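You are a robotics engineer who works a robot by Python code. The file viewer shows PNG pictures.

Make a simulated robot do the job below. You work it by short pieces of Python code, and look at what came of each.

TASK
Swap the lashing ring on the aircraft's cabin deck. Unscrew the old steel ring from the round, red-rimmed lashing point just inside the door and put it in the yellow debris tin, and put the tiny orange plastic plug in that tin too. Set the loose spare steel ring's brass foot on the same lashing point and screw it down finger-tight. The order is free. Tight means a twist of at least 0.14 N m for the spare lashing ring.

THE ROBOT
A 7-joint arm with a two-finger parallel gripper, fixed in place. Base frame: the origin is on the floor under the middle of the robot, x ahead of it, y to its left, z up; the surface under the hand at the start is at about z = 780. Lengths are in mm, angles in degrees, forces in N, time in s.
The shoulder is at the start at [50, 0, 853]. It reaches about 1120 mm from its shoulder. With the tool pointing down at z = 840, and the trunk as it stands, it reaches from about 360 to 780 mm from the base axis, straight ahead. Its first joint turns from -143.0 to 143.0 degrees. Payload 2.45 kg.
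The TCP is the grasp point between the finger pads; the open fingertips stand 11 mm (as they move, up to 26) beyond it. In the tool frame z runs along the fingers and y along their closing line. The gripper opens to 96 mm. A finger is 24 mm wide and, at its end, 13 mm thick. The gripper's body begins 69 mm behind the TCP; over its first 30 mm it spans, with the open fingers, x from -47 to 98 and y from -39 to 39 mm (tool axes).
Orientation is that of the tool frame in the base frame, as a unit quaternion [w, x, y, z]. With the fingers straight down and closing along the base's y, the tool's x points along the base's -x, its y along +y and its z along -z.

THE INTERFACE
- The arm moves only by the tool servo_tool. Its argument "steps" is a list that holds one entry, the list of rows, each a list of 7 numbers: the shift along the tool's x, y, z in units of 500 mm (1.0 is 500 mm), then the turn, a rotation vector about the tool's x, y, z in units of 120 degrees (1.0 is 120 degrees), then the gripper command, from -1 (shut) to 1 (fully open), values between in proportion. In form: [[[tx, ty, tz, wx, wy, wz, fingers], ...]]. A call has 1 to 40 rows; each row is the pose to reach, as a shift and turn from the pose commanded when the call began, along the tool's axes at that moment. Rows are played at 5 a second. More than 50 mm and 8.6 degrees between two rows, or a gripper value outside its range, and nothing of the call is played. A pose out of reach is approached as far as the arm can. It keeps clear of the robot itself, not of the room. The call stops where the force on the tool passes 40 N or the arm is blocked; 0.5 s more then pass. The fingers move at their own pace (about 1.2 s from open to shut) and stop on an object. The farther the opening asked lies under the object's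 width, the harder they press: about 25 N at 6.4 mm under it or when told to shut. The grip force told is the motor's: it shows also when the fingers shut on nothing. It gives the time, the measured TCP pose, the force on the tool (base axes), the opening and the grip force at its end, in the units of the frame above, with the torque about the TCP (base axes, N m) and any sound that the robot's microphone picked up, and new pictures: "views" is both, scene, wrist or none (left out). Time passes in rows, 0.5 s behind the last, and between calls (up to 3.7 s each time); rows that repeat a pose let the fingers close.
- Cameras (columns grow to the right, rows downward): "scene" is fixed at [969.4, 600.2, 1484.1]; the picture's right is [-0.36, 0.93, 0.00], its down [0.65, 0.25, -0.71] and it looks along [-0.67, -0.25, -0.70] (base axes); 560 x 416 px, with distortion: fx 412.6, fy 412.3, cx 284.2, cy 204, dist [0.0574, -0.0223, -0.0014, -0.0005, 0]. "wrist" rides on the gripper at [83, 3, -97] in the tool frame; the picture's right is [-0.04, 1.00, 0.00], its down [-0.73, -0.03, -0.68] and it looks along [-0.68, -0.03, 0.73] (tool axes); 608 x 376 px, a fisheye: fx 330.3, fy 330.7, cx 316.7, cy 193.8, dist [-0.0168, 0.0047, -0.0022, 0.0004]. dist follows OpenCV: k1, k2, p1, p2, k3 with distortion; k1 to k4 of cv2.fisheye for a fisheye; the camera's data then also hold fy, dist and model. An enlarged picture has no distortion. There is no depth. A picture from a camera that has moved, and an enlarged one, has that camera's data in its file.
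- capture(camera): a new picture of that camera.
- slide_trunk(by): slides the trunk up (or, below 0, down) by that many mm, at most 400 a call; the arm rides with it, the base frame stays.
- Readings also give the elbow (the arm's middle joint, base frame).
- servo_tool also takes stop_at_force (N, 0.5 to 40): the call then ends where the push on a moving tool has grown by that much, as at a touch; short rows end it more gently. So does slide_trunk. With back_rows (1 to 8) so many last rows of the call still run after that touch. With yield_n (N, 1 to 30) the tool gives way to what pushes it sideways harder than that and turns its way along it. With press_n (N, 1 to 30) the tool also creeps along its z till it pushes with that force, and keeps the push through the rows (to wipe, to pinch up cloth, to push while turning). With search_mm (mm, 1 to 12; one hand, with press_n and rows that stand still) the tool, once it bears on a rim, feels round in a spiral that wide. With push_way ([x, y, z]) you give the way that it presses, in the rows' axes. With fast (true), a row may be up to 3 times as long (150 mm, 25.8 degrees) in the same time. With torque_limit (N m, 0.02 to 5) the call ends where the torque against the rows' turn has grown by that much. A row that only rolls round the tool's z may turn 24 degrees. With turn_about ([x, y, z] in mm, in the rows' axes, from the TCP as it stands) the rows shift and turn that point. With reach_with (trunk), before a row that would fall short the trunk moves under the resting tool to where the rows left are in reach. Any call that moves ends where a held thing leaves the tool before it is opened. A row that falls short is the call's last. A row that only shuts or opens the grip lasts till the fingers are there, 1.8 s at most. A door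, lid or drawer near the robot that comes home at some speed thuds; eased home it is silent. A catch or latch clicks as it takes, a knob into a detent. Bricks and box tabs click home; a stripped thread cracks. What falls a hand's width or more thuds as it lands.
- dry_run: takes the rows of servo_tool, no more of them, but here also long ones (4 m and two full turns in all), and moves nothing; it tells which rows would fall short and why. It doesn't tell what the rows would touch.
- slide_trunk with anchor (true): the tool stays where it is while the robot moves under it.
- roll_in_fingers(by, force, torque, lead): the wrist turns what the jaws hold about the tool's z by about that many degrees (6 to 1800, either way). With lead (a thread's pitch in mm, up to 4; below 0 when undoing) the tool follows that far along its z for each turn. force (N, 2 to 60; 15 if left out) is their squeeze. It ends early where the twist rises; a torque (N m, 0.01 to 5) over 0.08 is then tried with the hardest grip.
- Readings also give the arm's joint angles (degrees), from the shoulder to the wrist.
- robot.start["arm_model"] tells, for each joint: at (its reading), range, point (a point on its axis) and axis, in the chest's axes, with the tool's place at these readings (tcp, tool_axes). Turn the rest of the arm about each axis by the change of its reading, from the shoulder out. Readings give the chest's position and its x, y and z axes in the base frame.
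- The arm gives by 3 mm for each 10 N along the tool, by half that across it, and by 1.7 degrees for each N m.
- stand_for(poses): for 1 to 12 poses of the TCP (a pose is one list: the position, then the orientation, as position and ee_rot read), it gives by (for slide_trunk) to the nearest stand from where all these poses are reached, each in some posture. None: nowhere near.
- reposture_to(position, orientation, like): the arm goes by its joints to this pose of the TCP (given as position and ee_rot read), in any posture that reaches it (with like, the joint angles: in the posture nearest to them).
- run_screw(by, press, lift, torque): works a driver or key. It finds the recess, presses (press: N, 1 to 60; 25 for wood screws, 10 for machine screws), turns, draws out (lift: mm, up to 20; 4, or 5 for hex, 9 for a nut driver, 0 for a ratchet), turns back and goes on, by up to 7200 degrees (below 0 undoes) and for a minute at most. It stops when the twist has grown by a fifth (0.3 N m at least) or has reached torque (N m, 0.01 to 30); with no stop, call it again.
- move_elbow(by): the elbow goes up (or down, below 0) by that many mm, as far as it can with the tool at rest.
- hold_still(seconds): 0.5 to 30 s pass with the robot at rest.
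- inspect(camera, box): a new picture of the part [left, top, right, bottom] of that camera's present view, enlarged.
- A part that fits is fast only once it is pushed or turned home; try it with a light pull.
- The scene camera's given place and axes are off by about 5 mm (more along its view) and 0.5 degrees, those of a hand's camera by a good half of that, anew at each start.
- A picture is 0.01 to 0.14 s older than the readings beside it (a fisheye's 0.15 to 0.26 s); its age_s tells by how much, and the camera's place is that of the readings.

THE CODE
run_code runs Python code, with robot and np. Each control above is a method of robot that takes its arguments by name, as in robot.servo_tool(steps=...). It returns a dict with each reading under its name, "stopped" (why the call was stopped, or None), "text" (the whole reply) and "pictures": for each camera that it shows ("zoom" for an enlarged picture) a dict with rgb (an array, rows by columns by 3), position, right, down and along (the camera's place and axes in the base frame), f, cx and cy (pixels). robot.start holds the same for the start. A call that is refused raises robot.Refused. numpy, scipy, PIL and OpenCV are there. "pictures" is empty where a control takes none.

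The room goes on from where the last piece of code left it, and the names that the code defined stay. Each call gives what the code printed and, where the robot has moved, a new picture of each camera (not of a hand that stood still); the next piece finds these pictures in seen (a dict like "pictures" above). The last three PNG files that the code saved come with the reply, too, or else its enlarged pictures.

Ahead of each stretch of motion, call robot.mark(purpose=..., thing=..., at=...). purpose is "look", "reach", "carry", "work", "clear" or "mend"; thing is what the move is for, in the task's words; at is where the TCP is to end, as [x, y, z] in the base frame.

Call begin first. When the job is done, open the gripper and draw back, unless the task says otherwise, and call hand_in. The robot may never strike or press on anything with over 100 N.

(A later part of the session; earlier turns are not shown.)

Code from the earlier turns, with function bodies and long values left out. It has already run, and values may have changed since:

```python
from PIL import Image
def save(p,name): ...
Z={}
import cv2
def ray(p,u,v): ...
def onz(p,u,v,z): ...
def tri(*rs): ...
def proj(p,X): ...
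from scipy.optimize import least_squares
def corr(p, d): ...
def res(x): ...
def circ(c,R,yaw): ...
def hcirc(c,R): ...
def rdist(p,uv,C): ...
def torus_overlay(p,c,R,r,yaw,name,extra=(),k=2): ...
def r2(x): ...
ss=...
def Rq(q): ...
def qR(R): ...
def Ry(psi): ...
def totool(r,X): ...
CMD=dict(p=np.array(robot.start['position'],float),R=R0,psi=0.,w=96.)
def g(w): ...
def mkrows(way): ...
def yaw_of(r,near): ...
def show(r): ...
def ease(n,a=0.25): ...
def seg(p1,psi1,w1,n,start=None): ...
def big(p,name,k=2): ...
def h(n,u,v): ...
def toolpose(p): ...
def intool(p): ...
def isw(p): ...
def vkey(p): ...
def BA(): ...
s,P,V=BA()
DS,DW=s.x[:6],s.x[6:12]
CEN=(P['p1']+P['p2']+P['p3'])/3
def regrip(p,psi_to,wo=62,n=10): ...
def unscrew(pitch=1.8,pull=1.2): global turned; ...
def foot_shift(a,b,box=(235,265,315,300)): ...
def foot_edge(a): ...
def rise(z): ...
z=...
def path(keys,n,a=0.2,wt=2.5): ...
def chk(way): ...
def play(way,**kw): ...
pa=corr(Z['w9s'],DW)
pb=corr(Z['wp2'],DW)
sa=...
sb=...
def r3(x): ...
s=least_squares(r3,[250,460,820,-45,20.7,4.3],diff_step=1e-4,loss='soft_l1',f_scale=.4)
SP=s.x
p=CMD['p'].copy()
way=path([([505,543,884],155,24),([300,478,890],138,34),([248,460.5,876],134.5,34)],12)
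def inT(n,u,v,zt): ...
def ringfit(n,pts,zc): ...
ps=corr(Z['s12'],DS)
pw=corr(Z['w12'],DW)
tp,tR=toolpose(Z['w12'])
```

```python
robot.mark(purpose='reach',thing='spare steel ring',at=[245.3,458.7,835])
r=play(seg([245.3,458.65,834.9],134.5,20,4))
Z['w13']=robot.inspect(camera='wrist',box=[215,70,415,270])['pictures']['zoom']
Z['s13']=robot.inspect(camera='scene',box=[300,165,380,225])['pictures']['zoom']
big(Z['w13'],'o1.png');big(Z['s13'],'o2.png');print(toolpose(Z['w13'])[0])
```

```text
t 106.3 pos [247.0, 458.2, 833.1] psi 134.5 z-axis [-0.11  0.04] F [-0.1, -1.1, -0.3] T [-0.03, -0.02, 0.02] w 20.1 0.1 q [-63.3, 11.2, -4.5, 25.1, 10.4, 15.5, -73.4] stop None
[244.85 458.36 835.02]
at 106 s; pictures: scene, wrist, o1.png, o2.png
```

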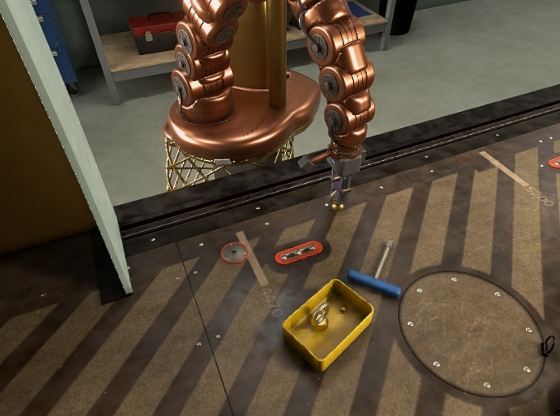

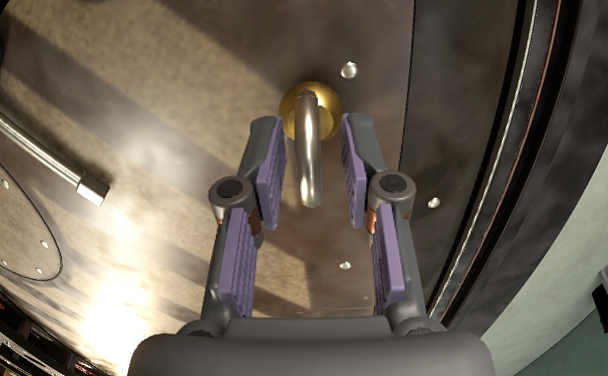

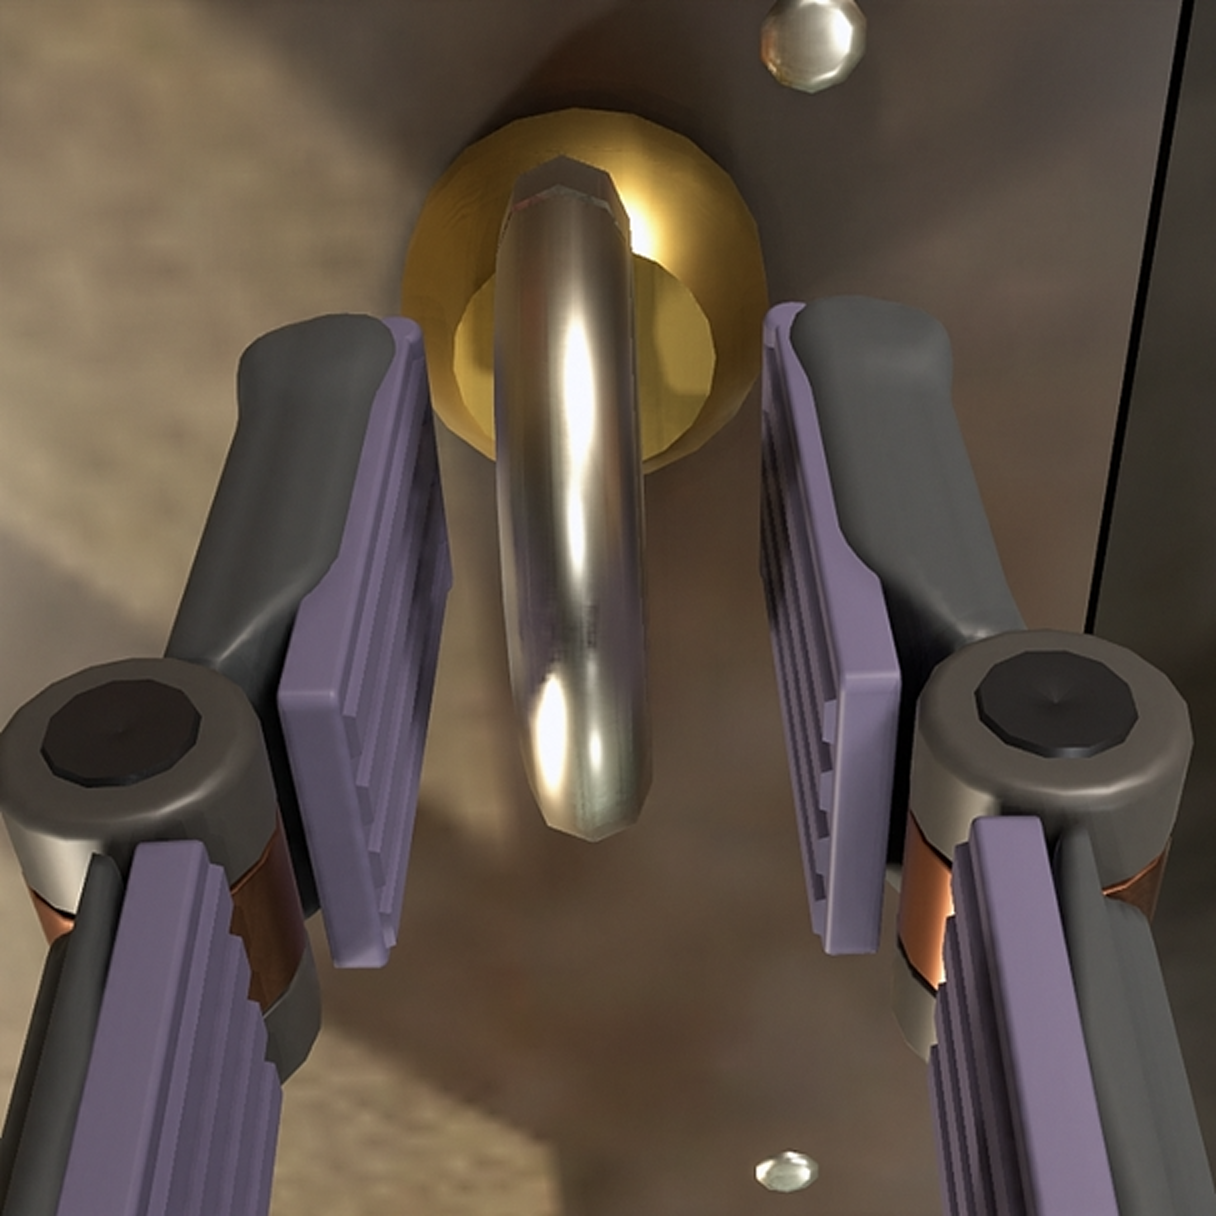

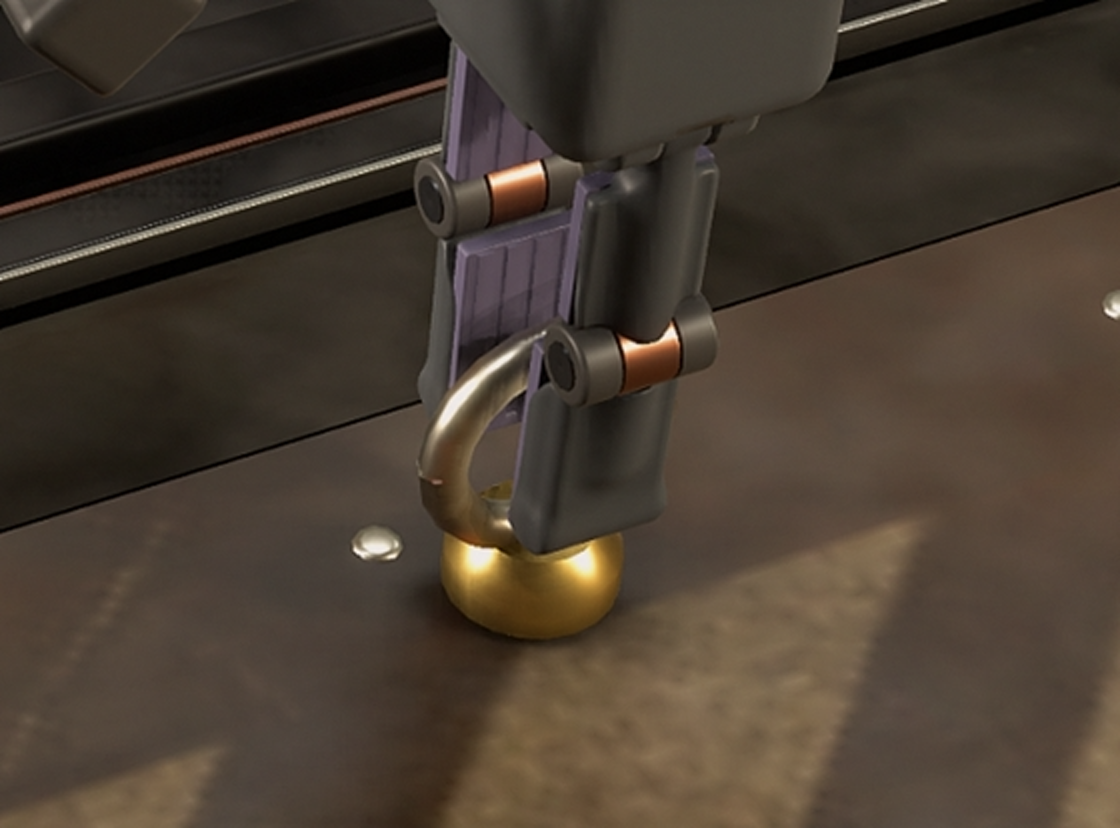

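```python
P2=np.array([246.3,459.2,834.9])
r=play([(P2,134.5,13),(P2,134.5,0)])
Z['w14']=robot.inspect(camera='wrist',box=[215,30,415,230])['pictures']['zoom']
Z['s14']=robot.inspect(camera='scene',box=[300,165,380,225])['pictures']['zoom']
big(Z['w14'],'o1.png');big(Z['s14'],'o2.png');print(toolpose(Z['w14'])[0])
A=Z['w14']['rgb'].astype(np.uint8);B=Z['w9']['rgb'].astype(np.uint8)
Image.fromarray(np.hstack([cv2.resize(X[170:570,190:410],None,fx=3,fy=3,interpolation=cv2.INTER_CUBIC) for X in (A,B)])).save('o3.png')
```

```text
t 107.0 pos [248.0, 459.0, 834.1] psi 134.5 z-axis [-0.11  0.04] F [-0.1, 1.0, -0.2] T [-0.02, 0.05, -0.01] w 8.1 25.0 q [-63.2, 11.2, -4.5, 25.0, 10.3, 15.5, -73.4] stop None
[247.14 459.39 833.47]
at 107 s; pictures: scene, wrist, o1.png, o2.png, o3.png
```

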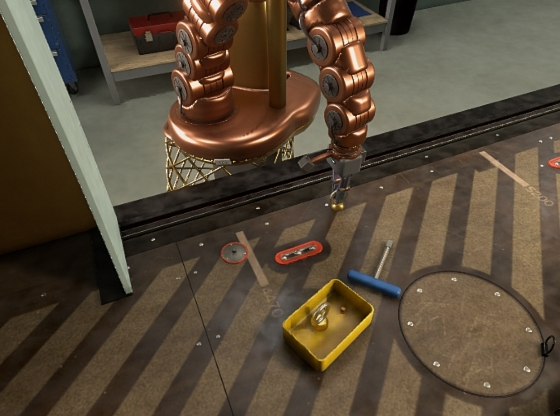

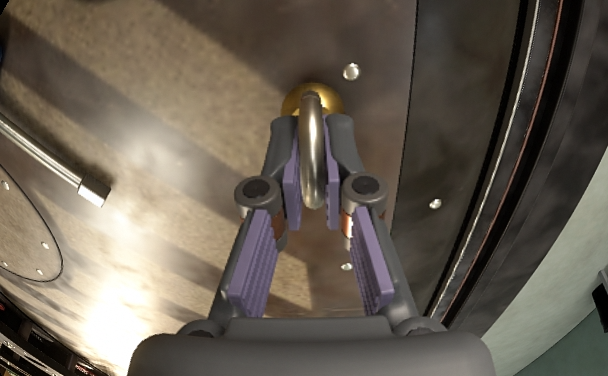

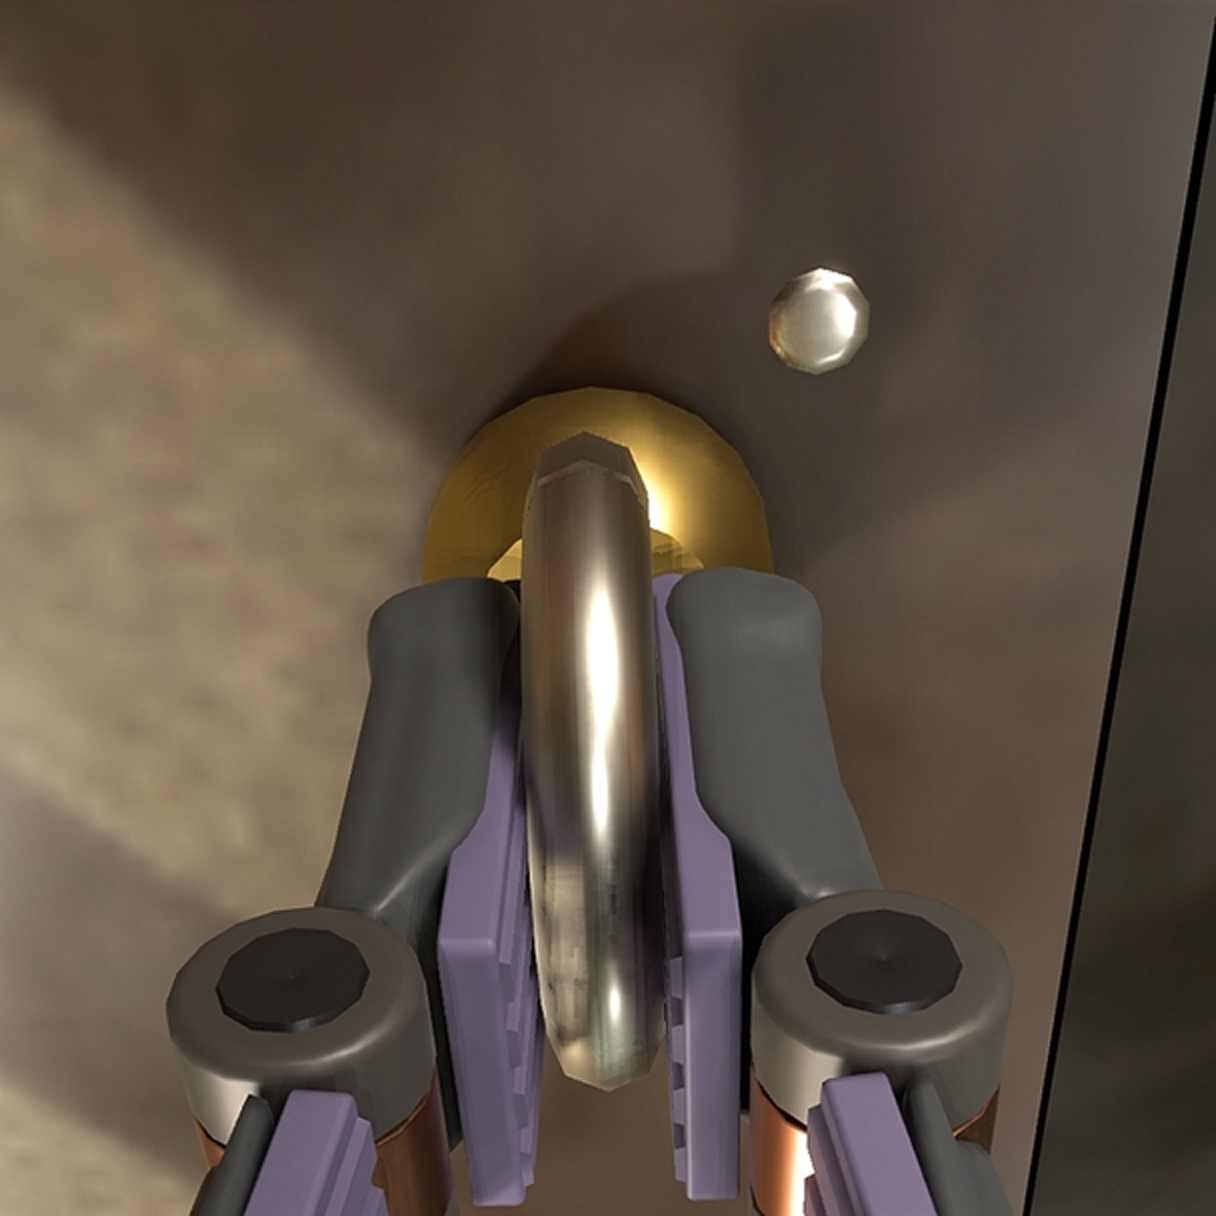

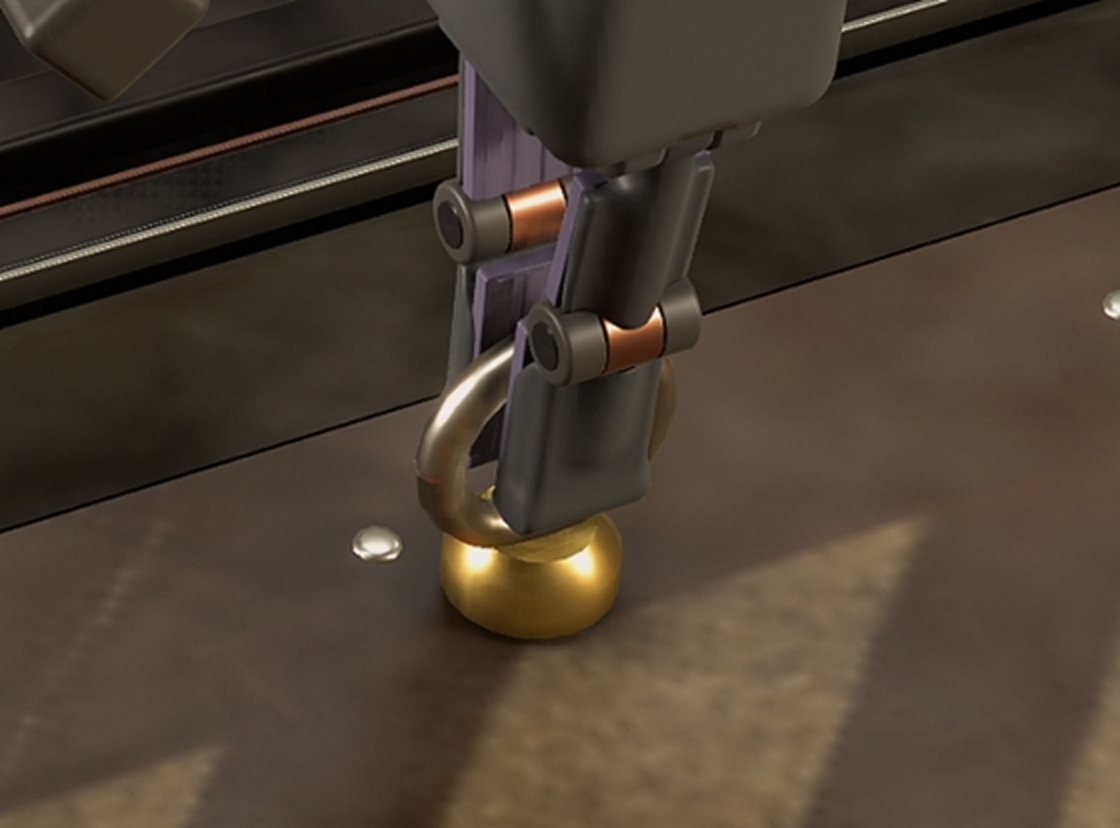

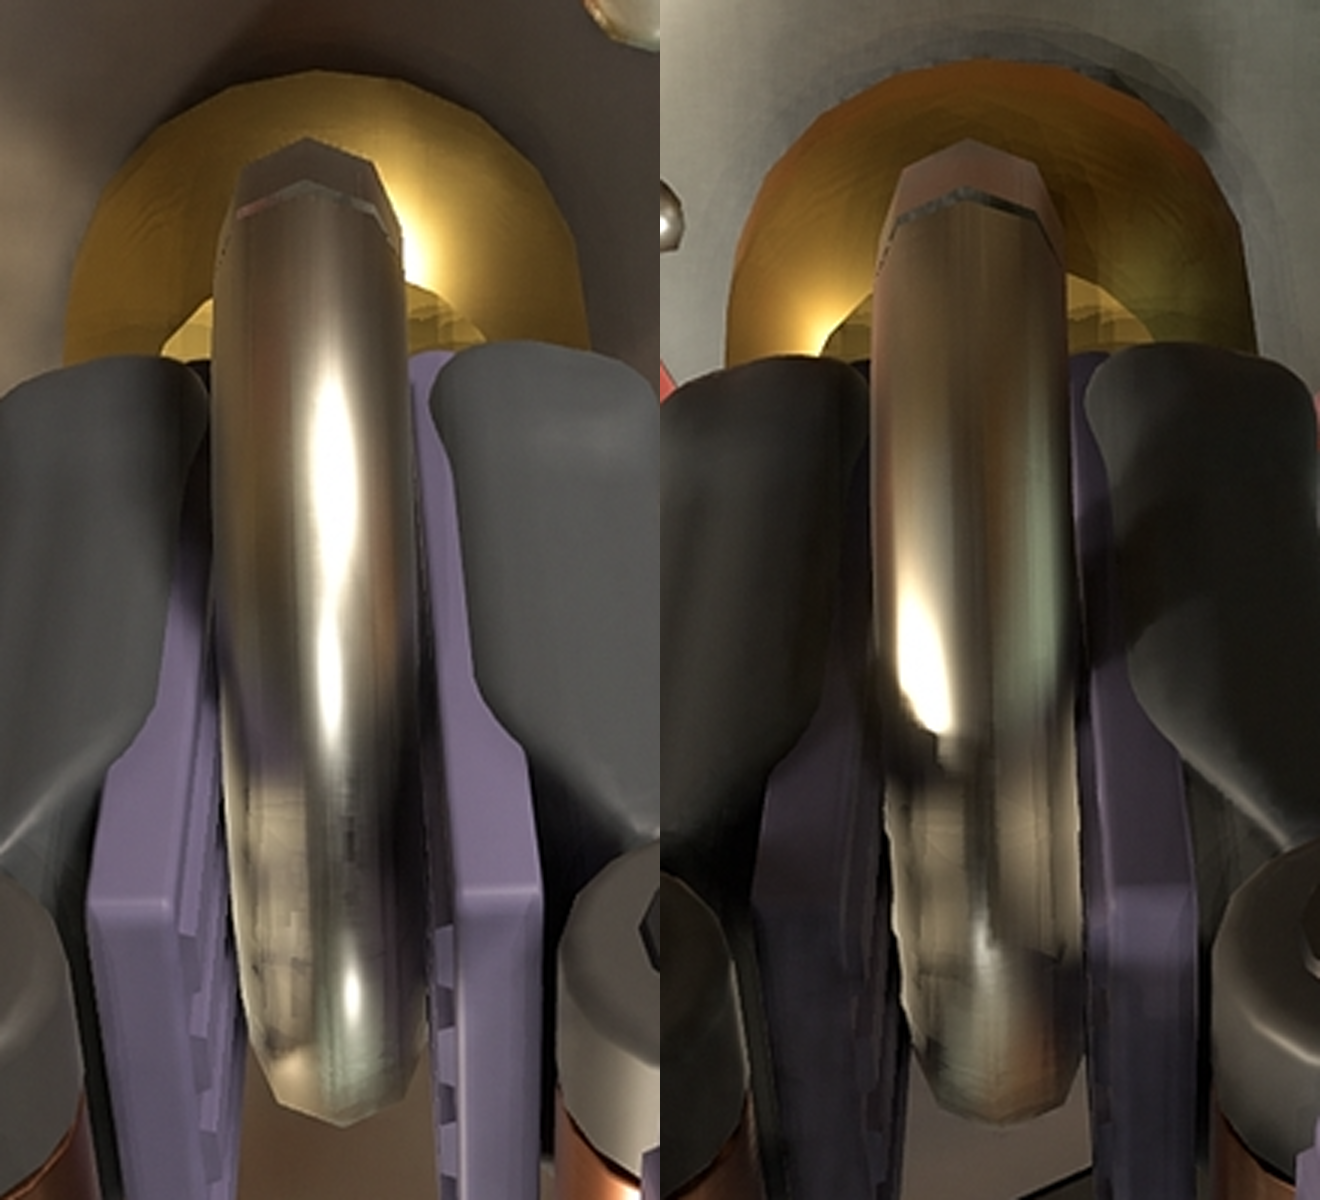

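```python
way=path([([247.5,458.5,850],135,0),([280,433,874],144,0),([440,309,878],187,0),([467,288,868],194,0),([468.7,286.7,856],194.3,0)],14)
chk(way)
robot.mark(purpose='carry',thing='spare steel ring',at=[468.7,286.7,849])
r=play(way)
Z['w15']=robot.inspect(camera='wrist',box=[215,30,415,230])['pictures']['zoom']
Z['s15']=robot.inspect(camera='scene',box=[195,210,275,275])['pictures']['zoom']
big(Z['w15'],'o1.png');big(Z['s15'],'o2.png');print(toolpose(Z['w15'])[0])
```

```text
[[246.3 459.2 834.9 134.5]
 [246.4 459.1 839.6 134.6]
 [247.5 458.5 850.2 135. ]
 [258.3 450.1 864.5 138.1]
 [278.5 434.2 873.8 143.6]
 [299.6 417.7 875.2 149.4]
 [324.7 398.3 876.2 156.2]
 [352.  377.1 877.  163.5]
 [379.8 355.6 877.5 171. ]
 [406.5 334.9 877.8 178.1]
 [430.4 316.5 878.  184.5]
 [451.2 300.3 876.6 189.9]
 [466.2 288.6 869.3 193.8]
 [468.5 286.9 860.8 194.3]
 [468.7 286.7 856.  194.3]]
max step 35.23017323002722 7.485564285066943
every row is in reach
t 110.2 pos [469.7, 285.9, 855.6] psi 194.1 z-axis [ 0.01 -0.11] F [0.0, -0.2, -0.6] T [0.02, -0.03, -0.03] w 8.1 25.1 q [-45.8, 10.5, 13.4, 23.7, -28.4, 18.1, -145.7] stop None
[469.35 286.3  856.99]
at 110 s; pictures: scene, wrist, o1.png, o2.png
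```

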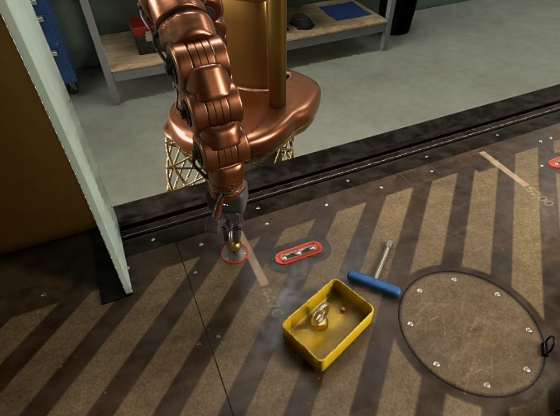

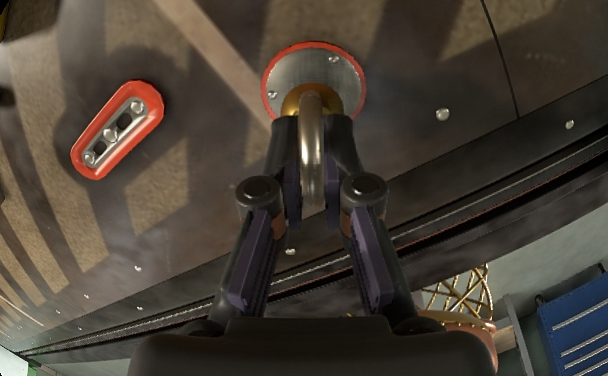

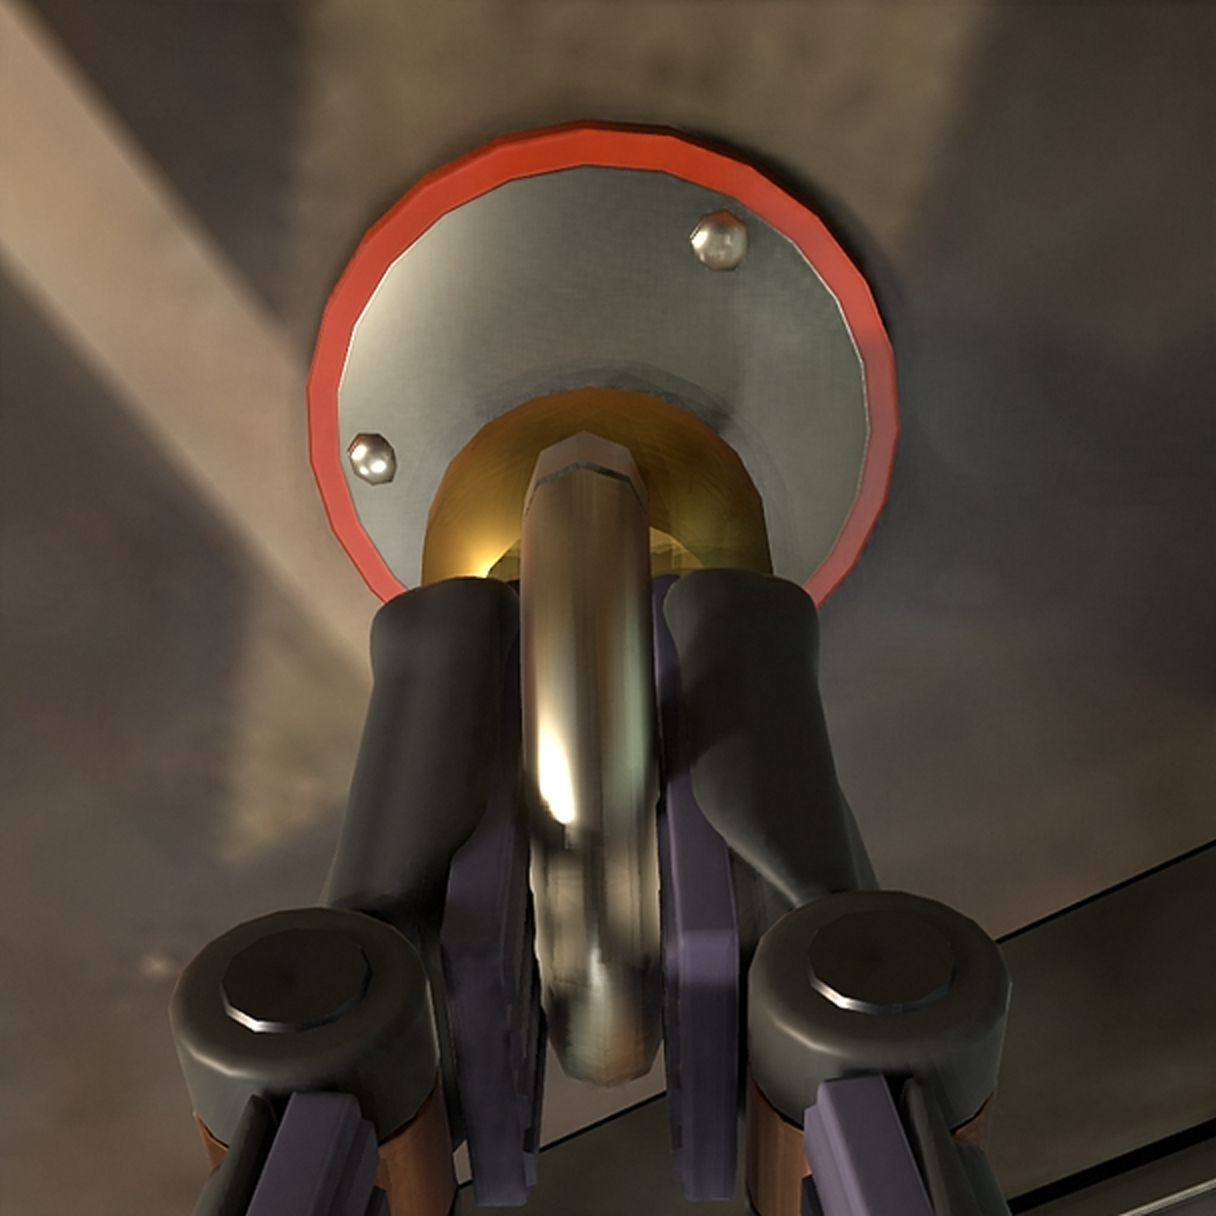

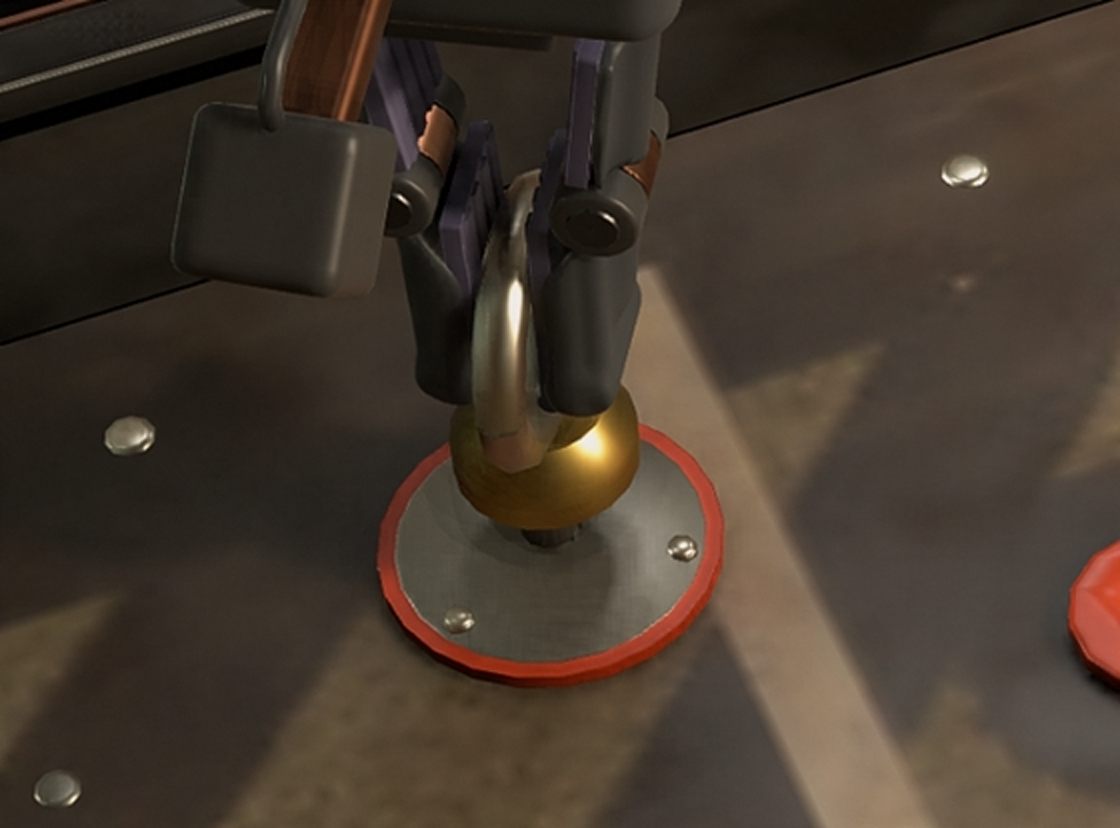

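```python
D=np.mean([np.linalg.norm(P[a]-P[b]) for a,b in[('p1','p2'),('p2','p3'),('p1','p3')]])
def platec(n,a,b):
    from scipy.optimize import brentq
    z=brentq(lambda z:np.linalg.norm(inT(n,*a,z)-inT(n,*b,z))-D,20,150)
    A,B=inT(n,*a,z),inT(n,*b,z);m=(A+B)/2;d=(A-B)/D;nn=np.array([d[1],-d[0],0]);nn*=-np.sign(nn[0])
    return m+nn*D/2/np.sqrt(3)
print('w2',platec('w2',(729,37),(344,273)))
print('w3',platec('w3',(718,243),(354,480)))
print('w9',platec('w9',(727,263),(371,483)))
print('w15',platec('w15',(719,240),(373,458)))
def footLR(z):
    S=cv2.cvtColor(z['rgb'].astype(np.uint8),cv2.COLOR_RGB2HSV)
    return S
print(rise(Z['s15']), proj(corr(Z['s2'],DS),[CEN+[0,0,10],CEN+[0,0,10+4.5],CEN+[0,0,20.5],CEN+[0,0,26]])*2)
```

```text
w2 [-0.02 -0.26 57.42]
w3 [-0.5  -0.3  58.13]
w9 [ 0.71  0.35 67.14]
w15 [ 0.71 -0.04 72.85]
16.541422661536643 [[544.63 497.44]
 [542.41 480.51]
 [539.43 457.75]
 [536.67 436.71]]
at 110 s; pictures: none, as the robot has not moved
```

```python
ims=[]
for X in (Z['s3'],z,Z['s15']):
    im=cv2.resize(X['rgb'].astype(np.uint8)[170:310,210:340],None,fx=4,fy=4,interpolation=cv2.INTER_CUBIC)
    im=np.clip(255*(im/255.)**0.7,0,255).astype(np.uint8)
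    L=(proj(corr(Z['s2'],DS),[CEN,CEN+[0,0,60]])-[210,170]+.5)*4
    cv2.line(im,tuple(np.round(L[0]).astype(int)),tuple(np.round(L[1]).astype(int)),(0,255,0),1)
    ims.append(im)
Image.fromarray(np.hstack(ims)).save('o1.png')
```

```text
at 110 s; pictures: o1.png
```

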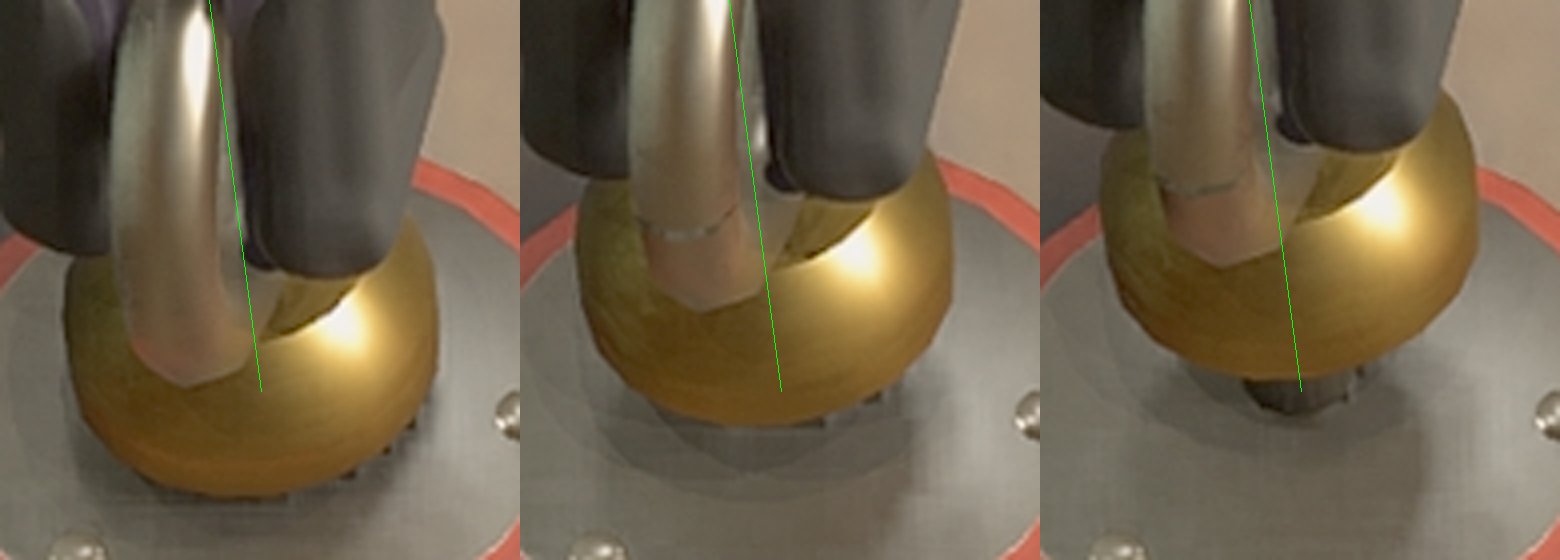

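```python
robot.mark(purpose='carry',thing='spare steel ring',at=[469.5,286.2,848])
AX=np.array([469.5,286.2,839.6])
r=play([([469.5,286.2,zz],194.3,0) for zz in (854,852,850.5,849,847.8,846.6,845.4)],stop_at_force=4)
Z['w16']=robot.inspect(camera='wrist',box=[215,30,415,230])['pictures']['zoom']
Z['s16']=robot.inspect(camera='scene',box=[195,210,275,275])['pictures']['zoom']
print(rise(Z['s16']))
def cmp(L):
    ims=[]
    for X in L:
        im=cv2.resize(X['rgb'].astype(np.uint8)[170:310,210:340],None,fx=4,fy=4,interpolation=cv2.INTER_CUBIC)
        im=np.clip(255*(im/255.)**0.7,0,255).astype(np.uint8)
        L=(proj(corr(Z['s2'],DS),[CEN,CEN+[0,0,60]])-[210,170]+.5)*4
        cv2.line(im,tuple(np.round(L[0]).astype(int)),tuple(np.round(L[1]).astype(int)),(0,255,0),1)
        ims.append(im)
    Image.fromarray(np.hstack(ims)).save('o2.png')
big(Z['w16'],'o1.png');cmp([Z['s3'],z,Z['s16']])
```

```text
t: 111.8
position: [469.9, 286.0, 847.7]
ee_rot: [0.001, 0.992, 0.123, 0.0]
ft_force: [-0.4, 0.3, 2.0]
ft_torque: [-0.05, 0.03, 0.0]
gripper_width: 8.1
gripper_force: 24.9
joint angles: [-45.6, 10.8, 13.4, 23.7, -28.5, 17.8, -145.7]
elbow: [357.0, 161.9, 1262.4]
joints allow a turn about the tool's z of: [350.0, -30.0]
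trunk travel left (down, up): [-512.0, 128.0]
chest position: [-1.2, 0.1, 937.0]
chest axes: [[1.0, 0.0, 0.0], [0.0, 1.0, -0.0002], [0.0, 0.0002, 1.0]]
stopped in row 5: the force on the tool changed by as much as was asked; the commanded pose now lies on the row's line, as far along as the tool got
t 111.8 pos [469.9, 286.0, 847.7] psi 194.1 z-axis [ 0.01 -0.11] F [-0.4, 0.3, 2.0] T [-0.05, 0.03, 0.0] w 8.1 24.9 q [-45.6, 10.8, 13.4, 23.7, -28.5, 17.8, -145.7] stop stopped in row 5: the force on the tool changed by as much as was asked; the commanded pose now lies on the row's line, as far along as the tool got
8.73880708914868
at 112 s; pictures: scene, wrist, o1.png, o2.png
```

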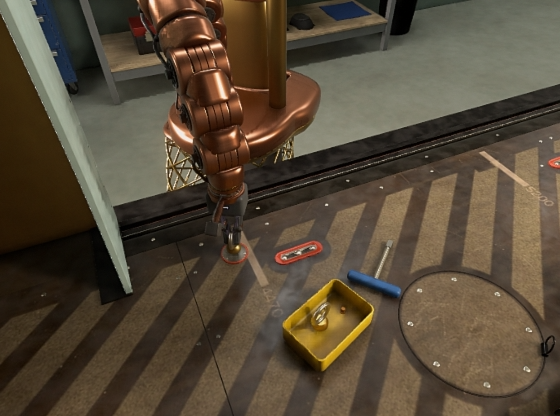

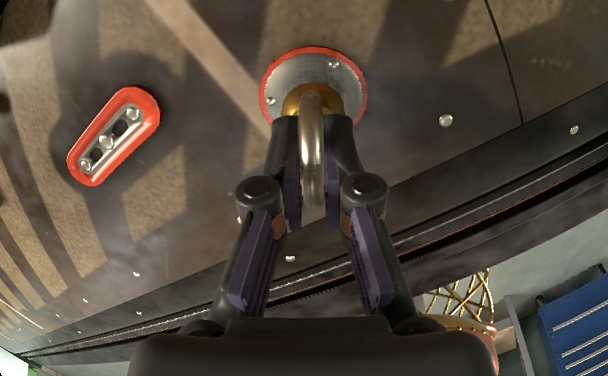

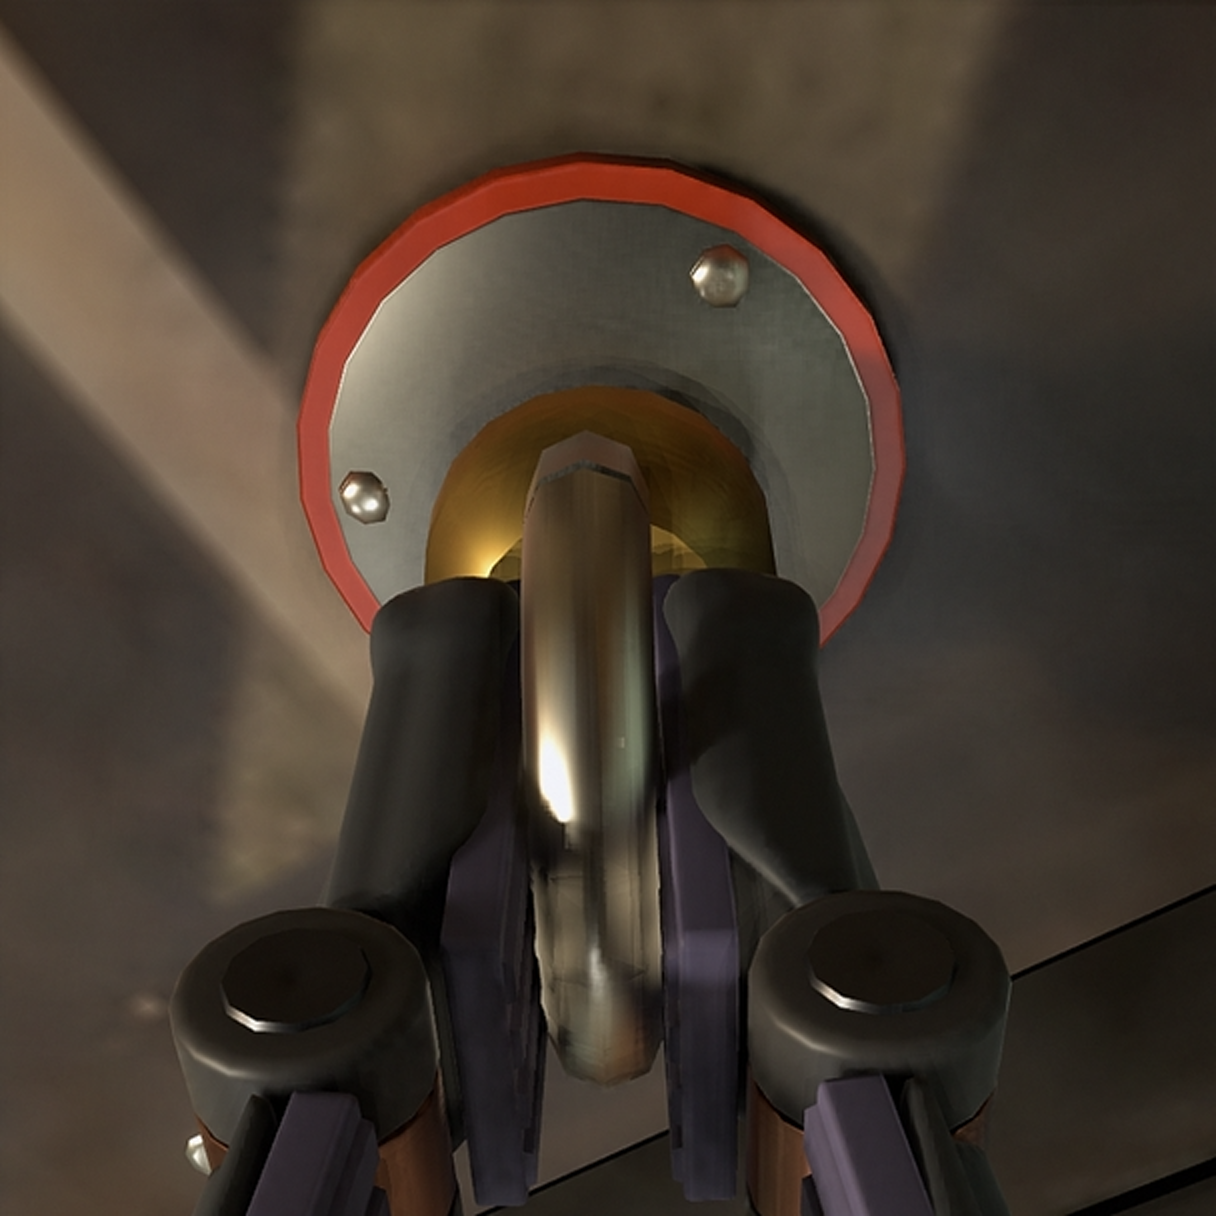

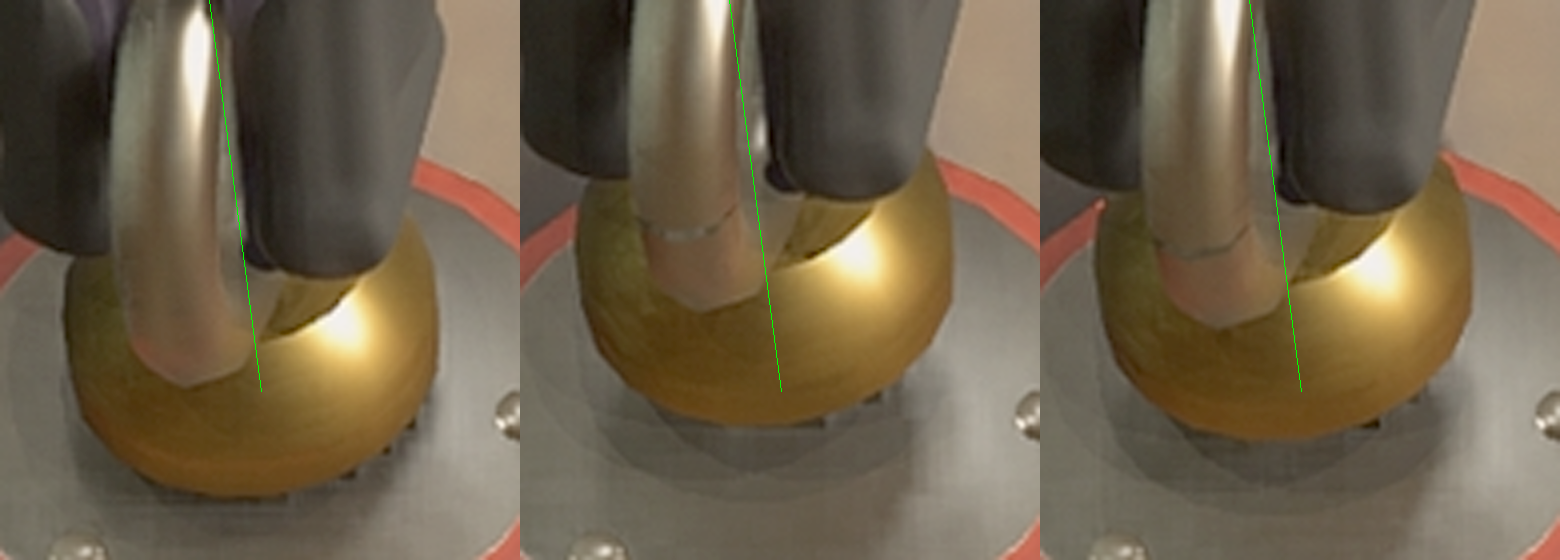

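```python
robot.mark(purpose='work',thing='spare steel ring',at=[469.5,286.2,846.5])
p=CMD['p'].copy();print(p)
way=seg(p-[0,0,1.8],194.3-240,0,16)
r=play(way+[way[-1]],torque_limit=0.25)
print(r['text'])
Z['s17']=robot.inspect(camera='scene',box=[195,210,275,275])['pictures']['zoom'];print(rise(Z['s17']))
Z['w17']=robot.inspect(camera='wrist',box=[215,30,415,230])['pictures']['zoom']
big(Z['w17'],'o1.png');cmp([Z['s2'],Z['s16'],Z['s17']])
```

```text
[469.5 286.2 848. ]
t 115.3 pos [470.5, 287.3, 846.9] psi -45.6 z-axis [-0.26 -0.02] F [-1.7, 3.3, 0.7] T [0.02, 0.0, 0.04] w 8.1 24.6 q [-17.6, 10.3, -19.3, 23.2, 39.6, 19.1, 61.4] stop None
t: 115.3
position: [470.5, 287.3, 846.9]
ee_rot: [-0.002, 0.388, 0.922, -0.001]
ft_force: [-1.7, 3.3, 0.7]
ft_torque: [0.02, 0.0, 0.04]
gripper_width: 8.1
gripper_force: 24.6
joint angles: [-17.6, 10.3, -19.3, 23.2, 39.6, 19.1, 61.4]
elbow: [300.0, 235.0, 1253.4]
joints allow a turn about the tool's z of: [110.0, -270.0]
trunk travel left (down, up): [-512.0, 128.0]
chest position: [-1.3, 0.2, 937.1]
chest axes: [[1.0, 0.0001, 0.0001], [-0.0001, 1.0, -0.0004], [-0.0001, 0.0004, 1.0]]
7.2194544592725425
at 115 s; pictures: scene, wrist, o1.png, o2.png
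```

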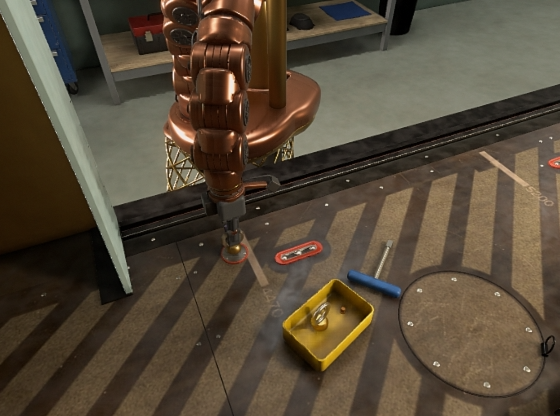

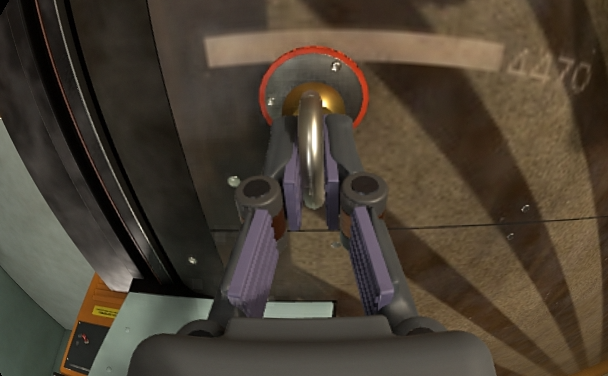

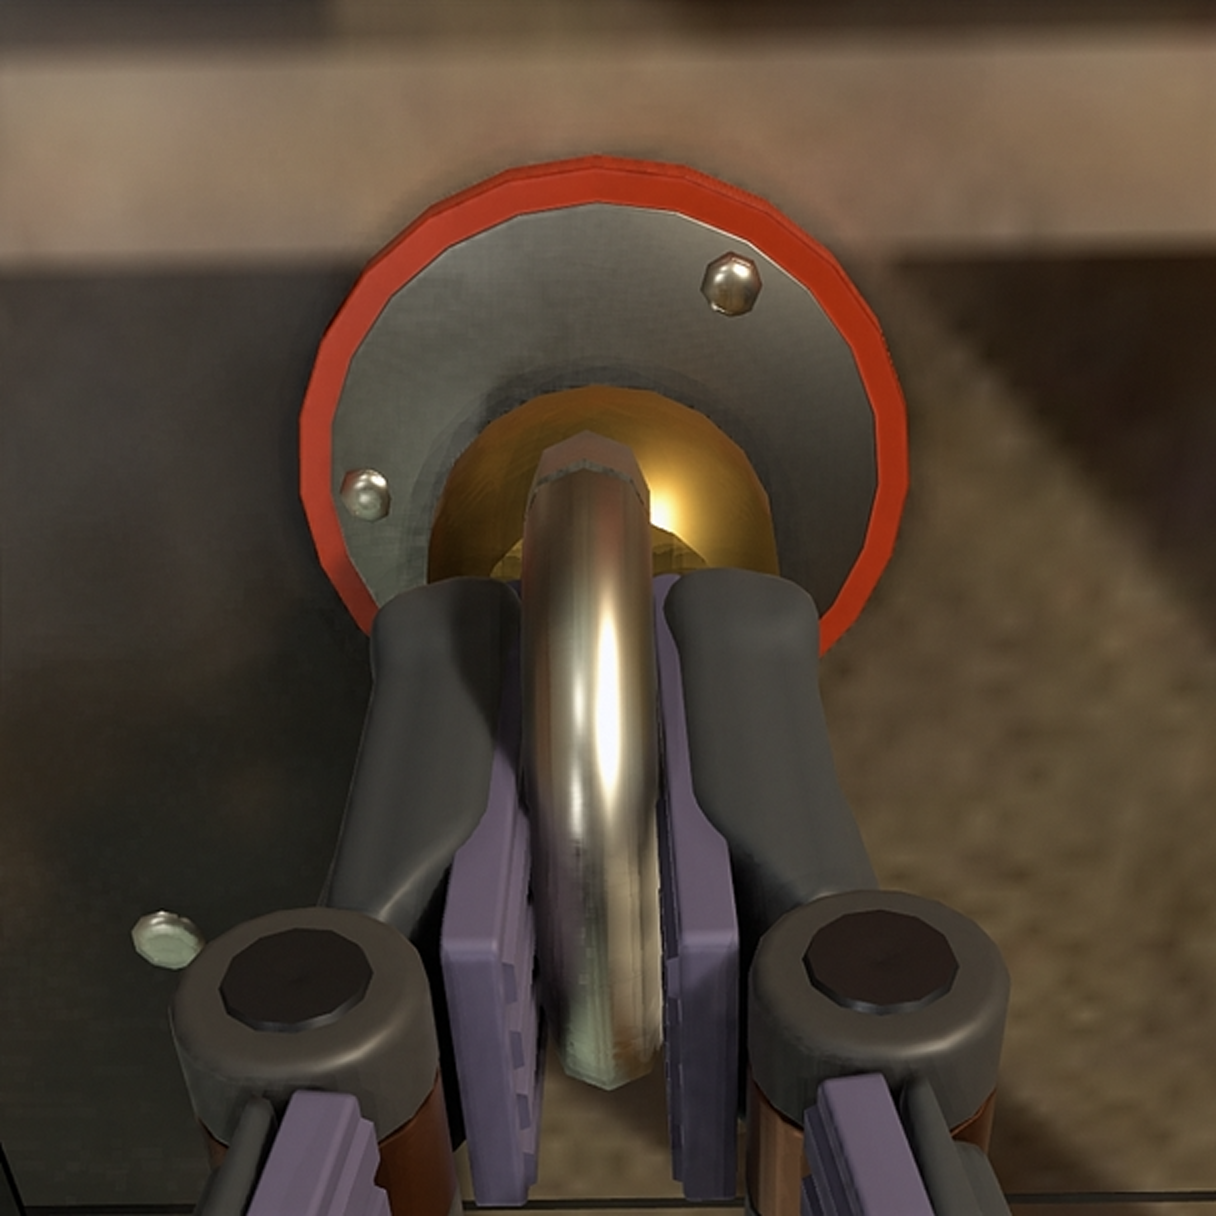

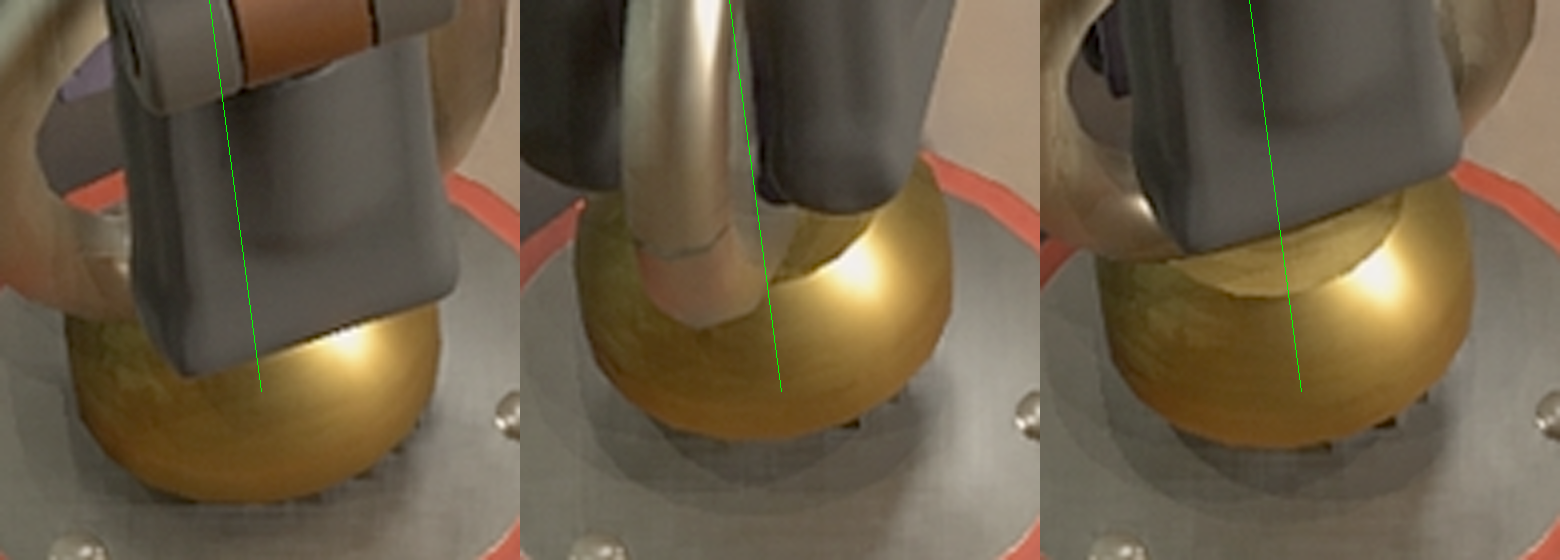

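```python
AX=np.array([469.25,286.65,0])
zc=CMD['p'][2]+0.2
def hl(a):
    G=a['rgb'].astype(float)[215:275,280:315];m=np.clip(G[...,2]-150,0,None);yy,xx=np.mgrid[215:275,280:315];return (m*yy).sum()/m.sum()
print('hl',hl(Z['s3']),hl(Z['s4']),hl(Z['s5']),hl(z),hl(Z['s16']),hl(Z['s17']))
screwed=240;HIST=[]
def screw():
    global screwed,zc
    p=np.array([AX[0],AX[1],zc])
    way=regrip(p,134.3);zc-=0.75
    way+=seg(p-[0,0,0.95],-45.7,0,10,start=way[-1])
    r=play(way,torque_limit=0.3);screwed+=180
    q=robot.inspect(camera='scene',box=[195,210,275,275])['pictures']['zoom'];HIST.append((screwed,q))
    print(screwed,'rise',rise(q),'hl',hl(q))
    return r,q
robot.mark(purpose='work',thing='spare steel ring',at=[469.3,286.7,843])
for i in range(4):
    r,q=screw()
    if r['stopped'] or np.linalg.norm(r['ft_force'])>10 or abs(r['ft_torque'][2])>0.15: break
cmp([Z['s2'],Z['s17'],q])
```

```text
hl 250.46804909013966 249.08389687235842 247.69537275064266 232.6880016464293 236.14390542193232 238.08255606271086
t 122.3 pos [471.7, 287.1, 845.7] psi -45.7 z-axis [-0.21  0.09] F [-0.2, -0.6, 0.3] T [-0.03, 0.01, 0.03] w 8.1 25.2 q [-18.5, 10.4, -18.4, 23.3, 38.2, 18.8, 61.8] stop None
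420 rise 6.786567233683015 hl 239.48167539267016
t 128.9 pos [472.0, 286.8, 845.2] psi -45.5 z-axis [0.04 0.11] F [-0.9, -0.9, 0.3] T [0.02, 0.0, 0.01] w 8.1 24.9 q [-18.1, 10.4, -18.9, 23.3, 39.1, 18.8, 61.3] stop None
600 rise 6.138706045064229 hl 240.95399216009903
t 135.5 pos [470.8, 287.1, 844.8] psi -45.9 z-axis [-0.13 -0.32] F [0.2, -0.5, 0.6] T [0.01, 0.03, 0.07] w 8.1 24.3 q [-17.7, 10.4, -19.5, 23.2, 39.9, 18.9, 61.5] stop None
780 rise 5.106660484693656 hl 242.3581655945217
t 141.9 pos [470.8, 285.7, 843.8] psi -45.8 z-axis [-0.15 -0.06] F [-0.6, -0.5, 0.3] T [0.02, 0.01, 0.03] w 8.1 24.7 q [-17.6, 10.4, -19.4, 23.2, 40.0, 18.9, 61.4] stop None
960 rise 4.1537344135688095 hl 243.73291035611953
at 142 s; pictures: scene, wrist, o2.png
```

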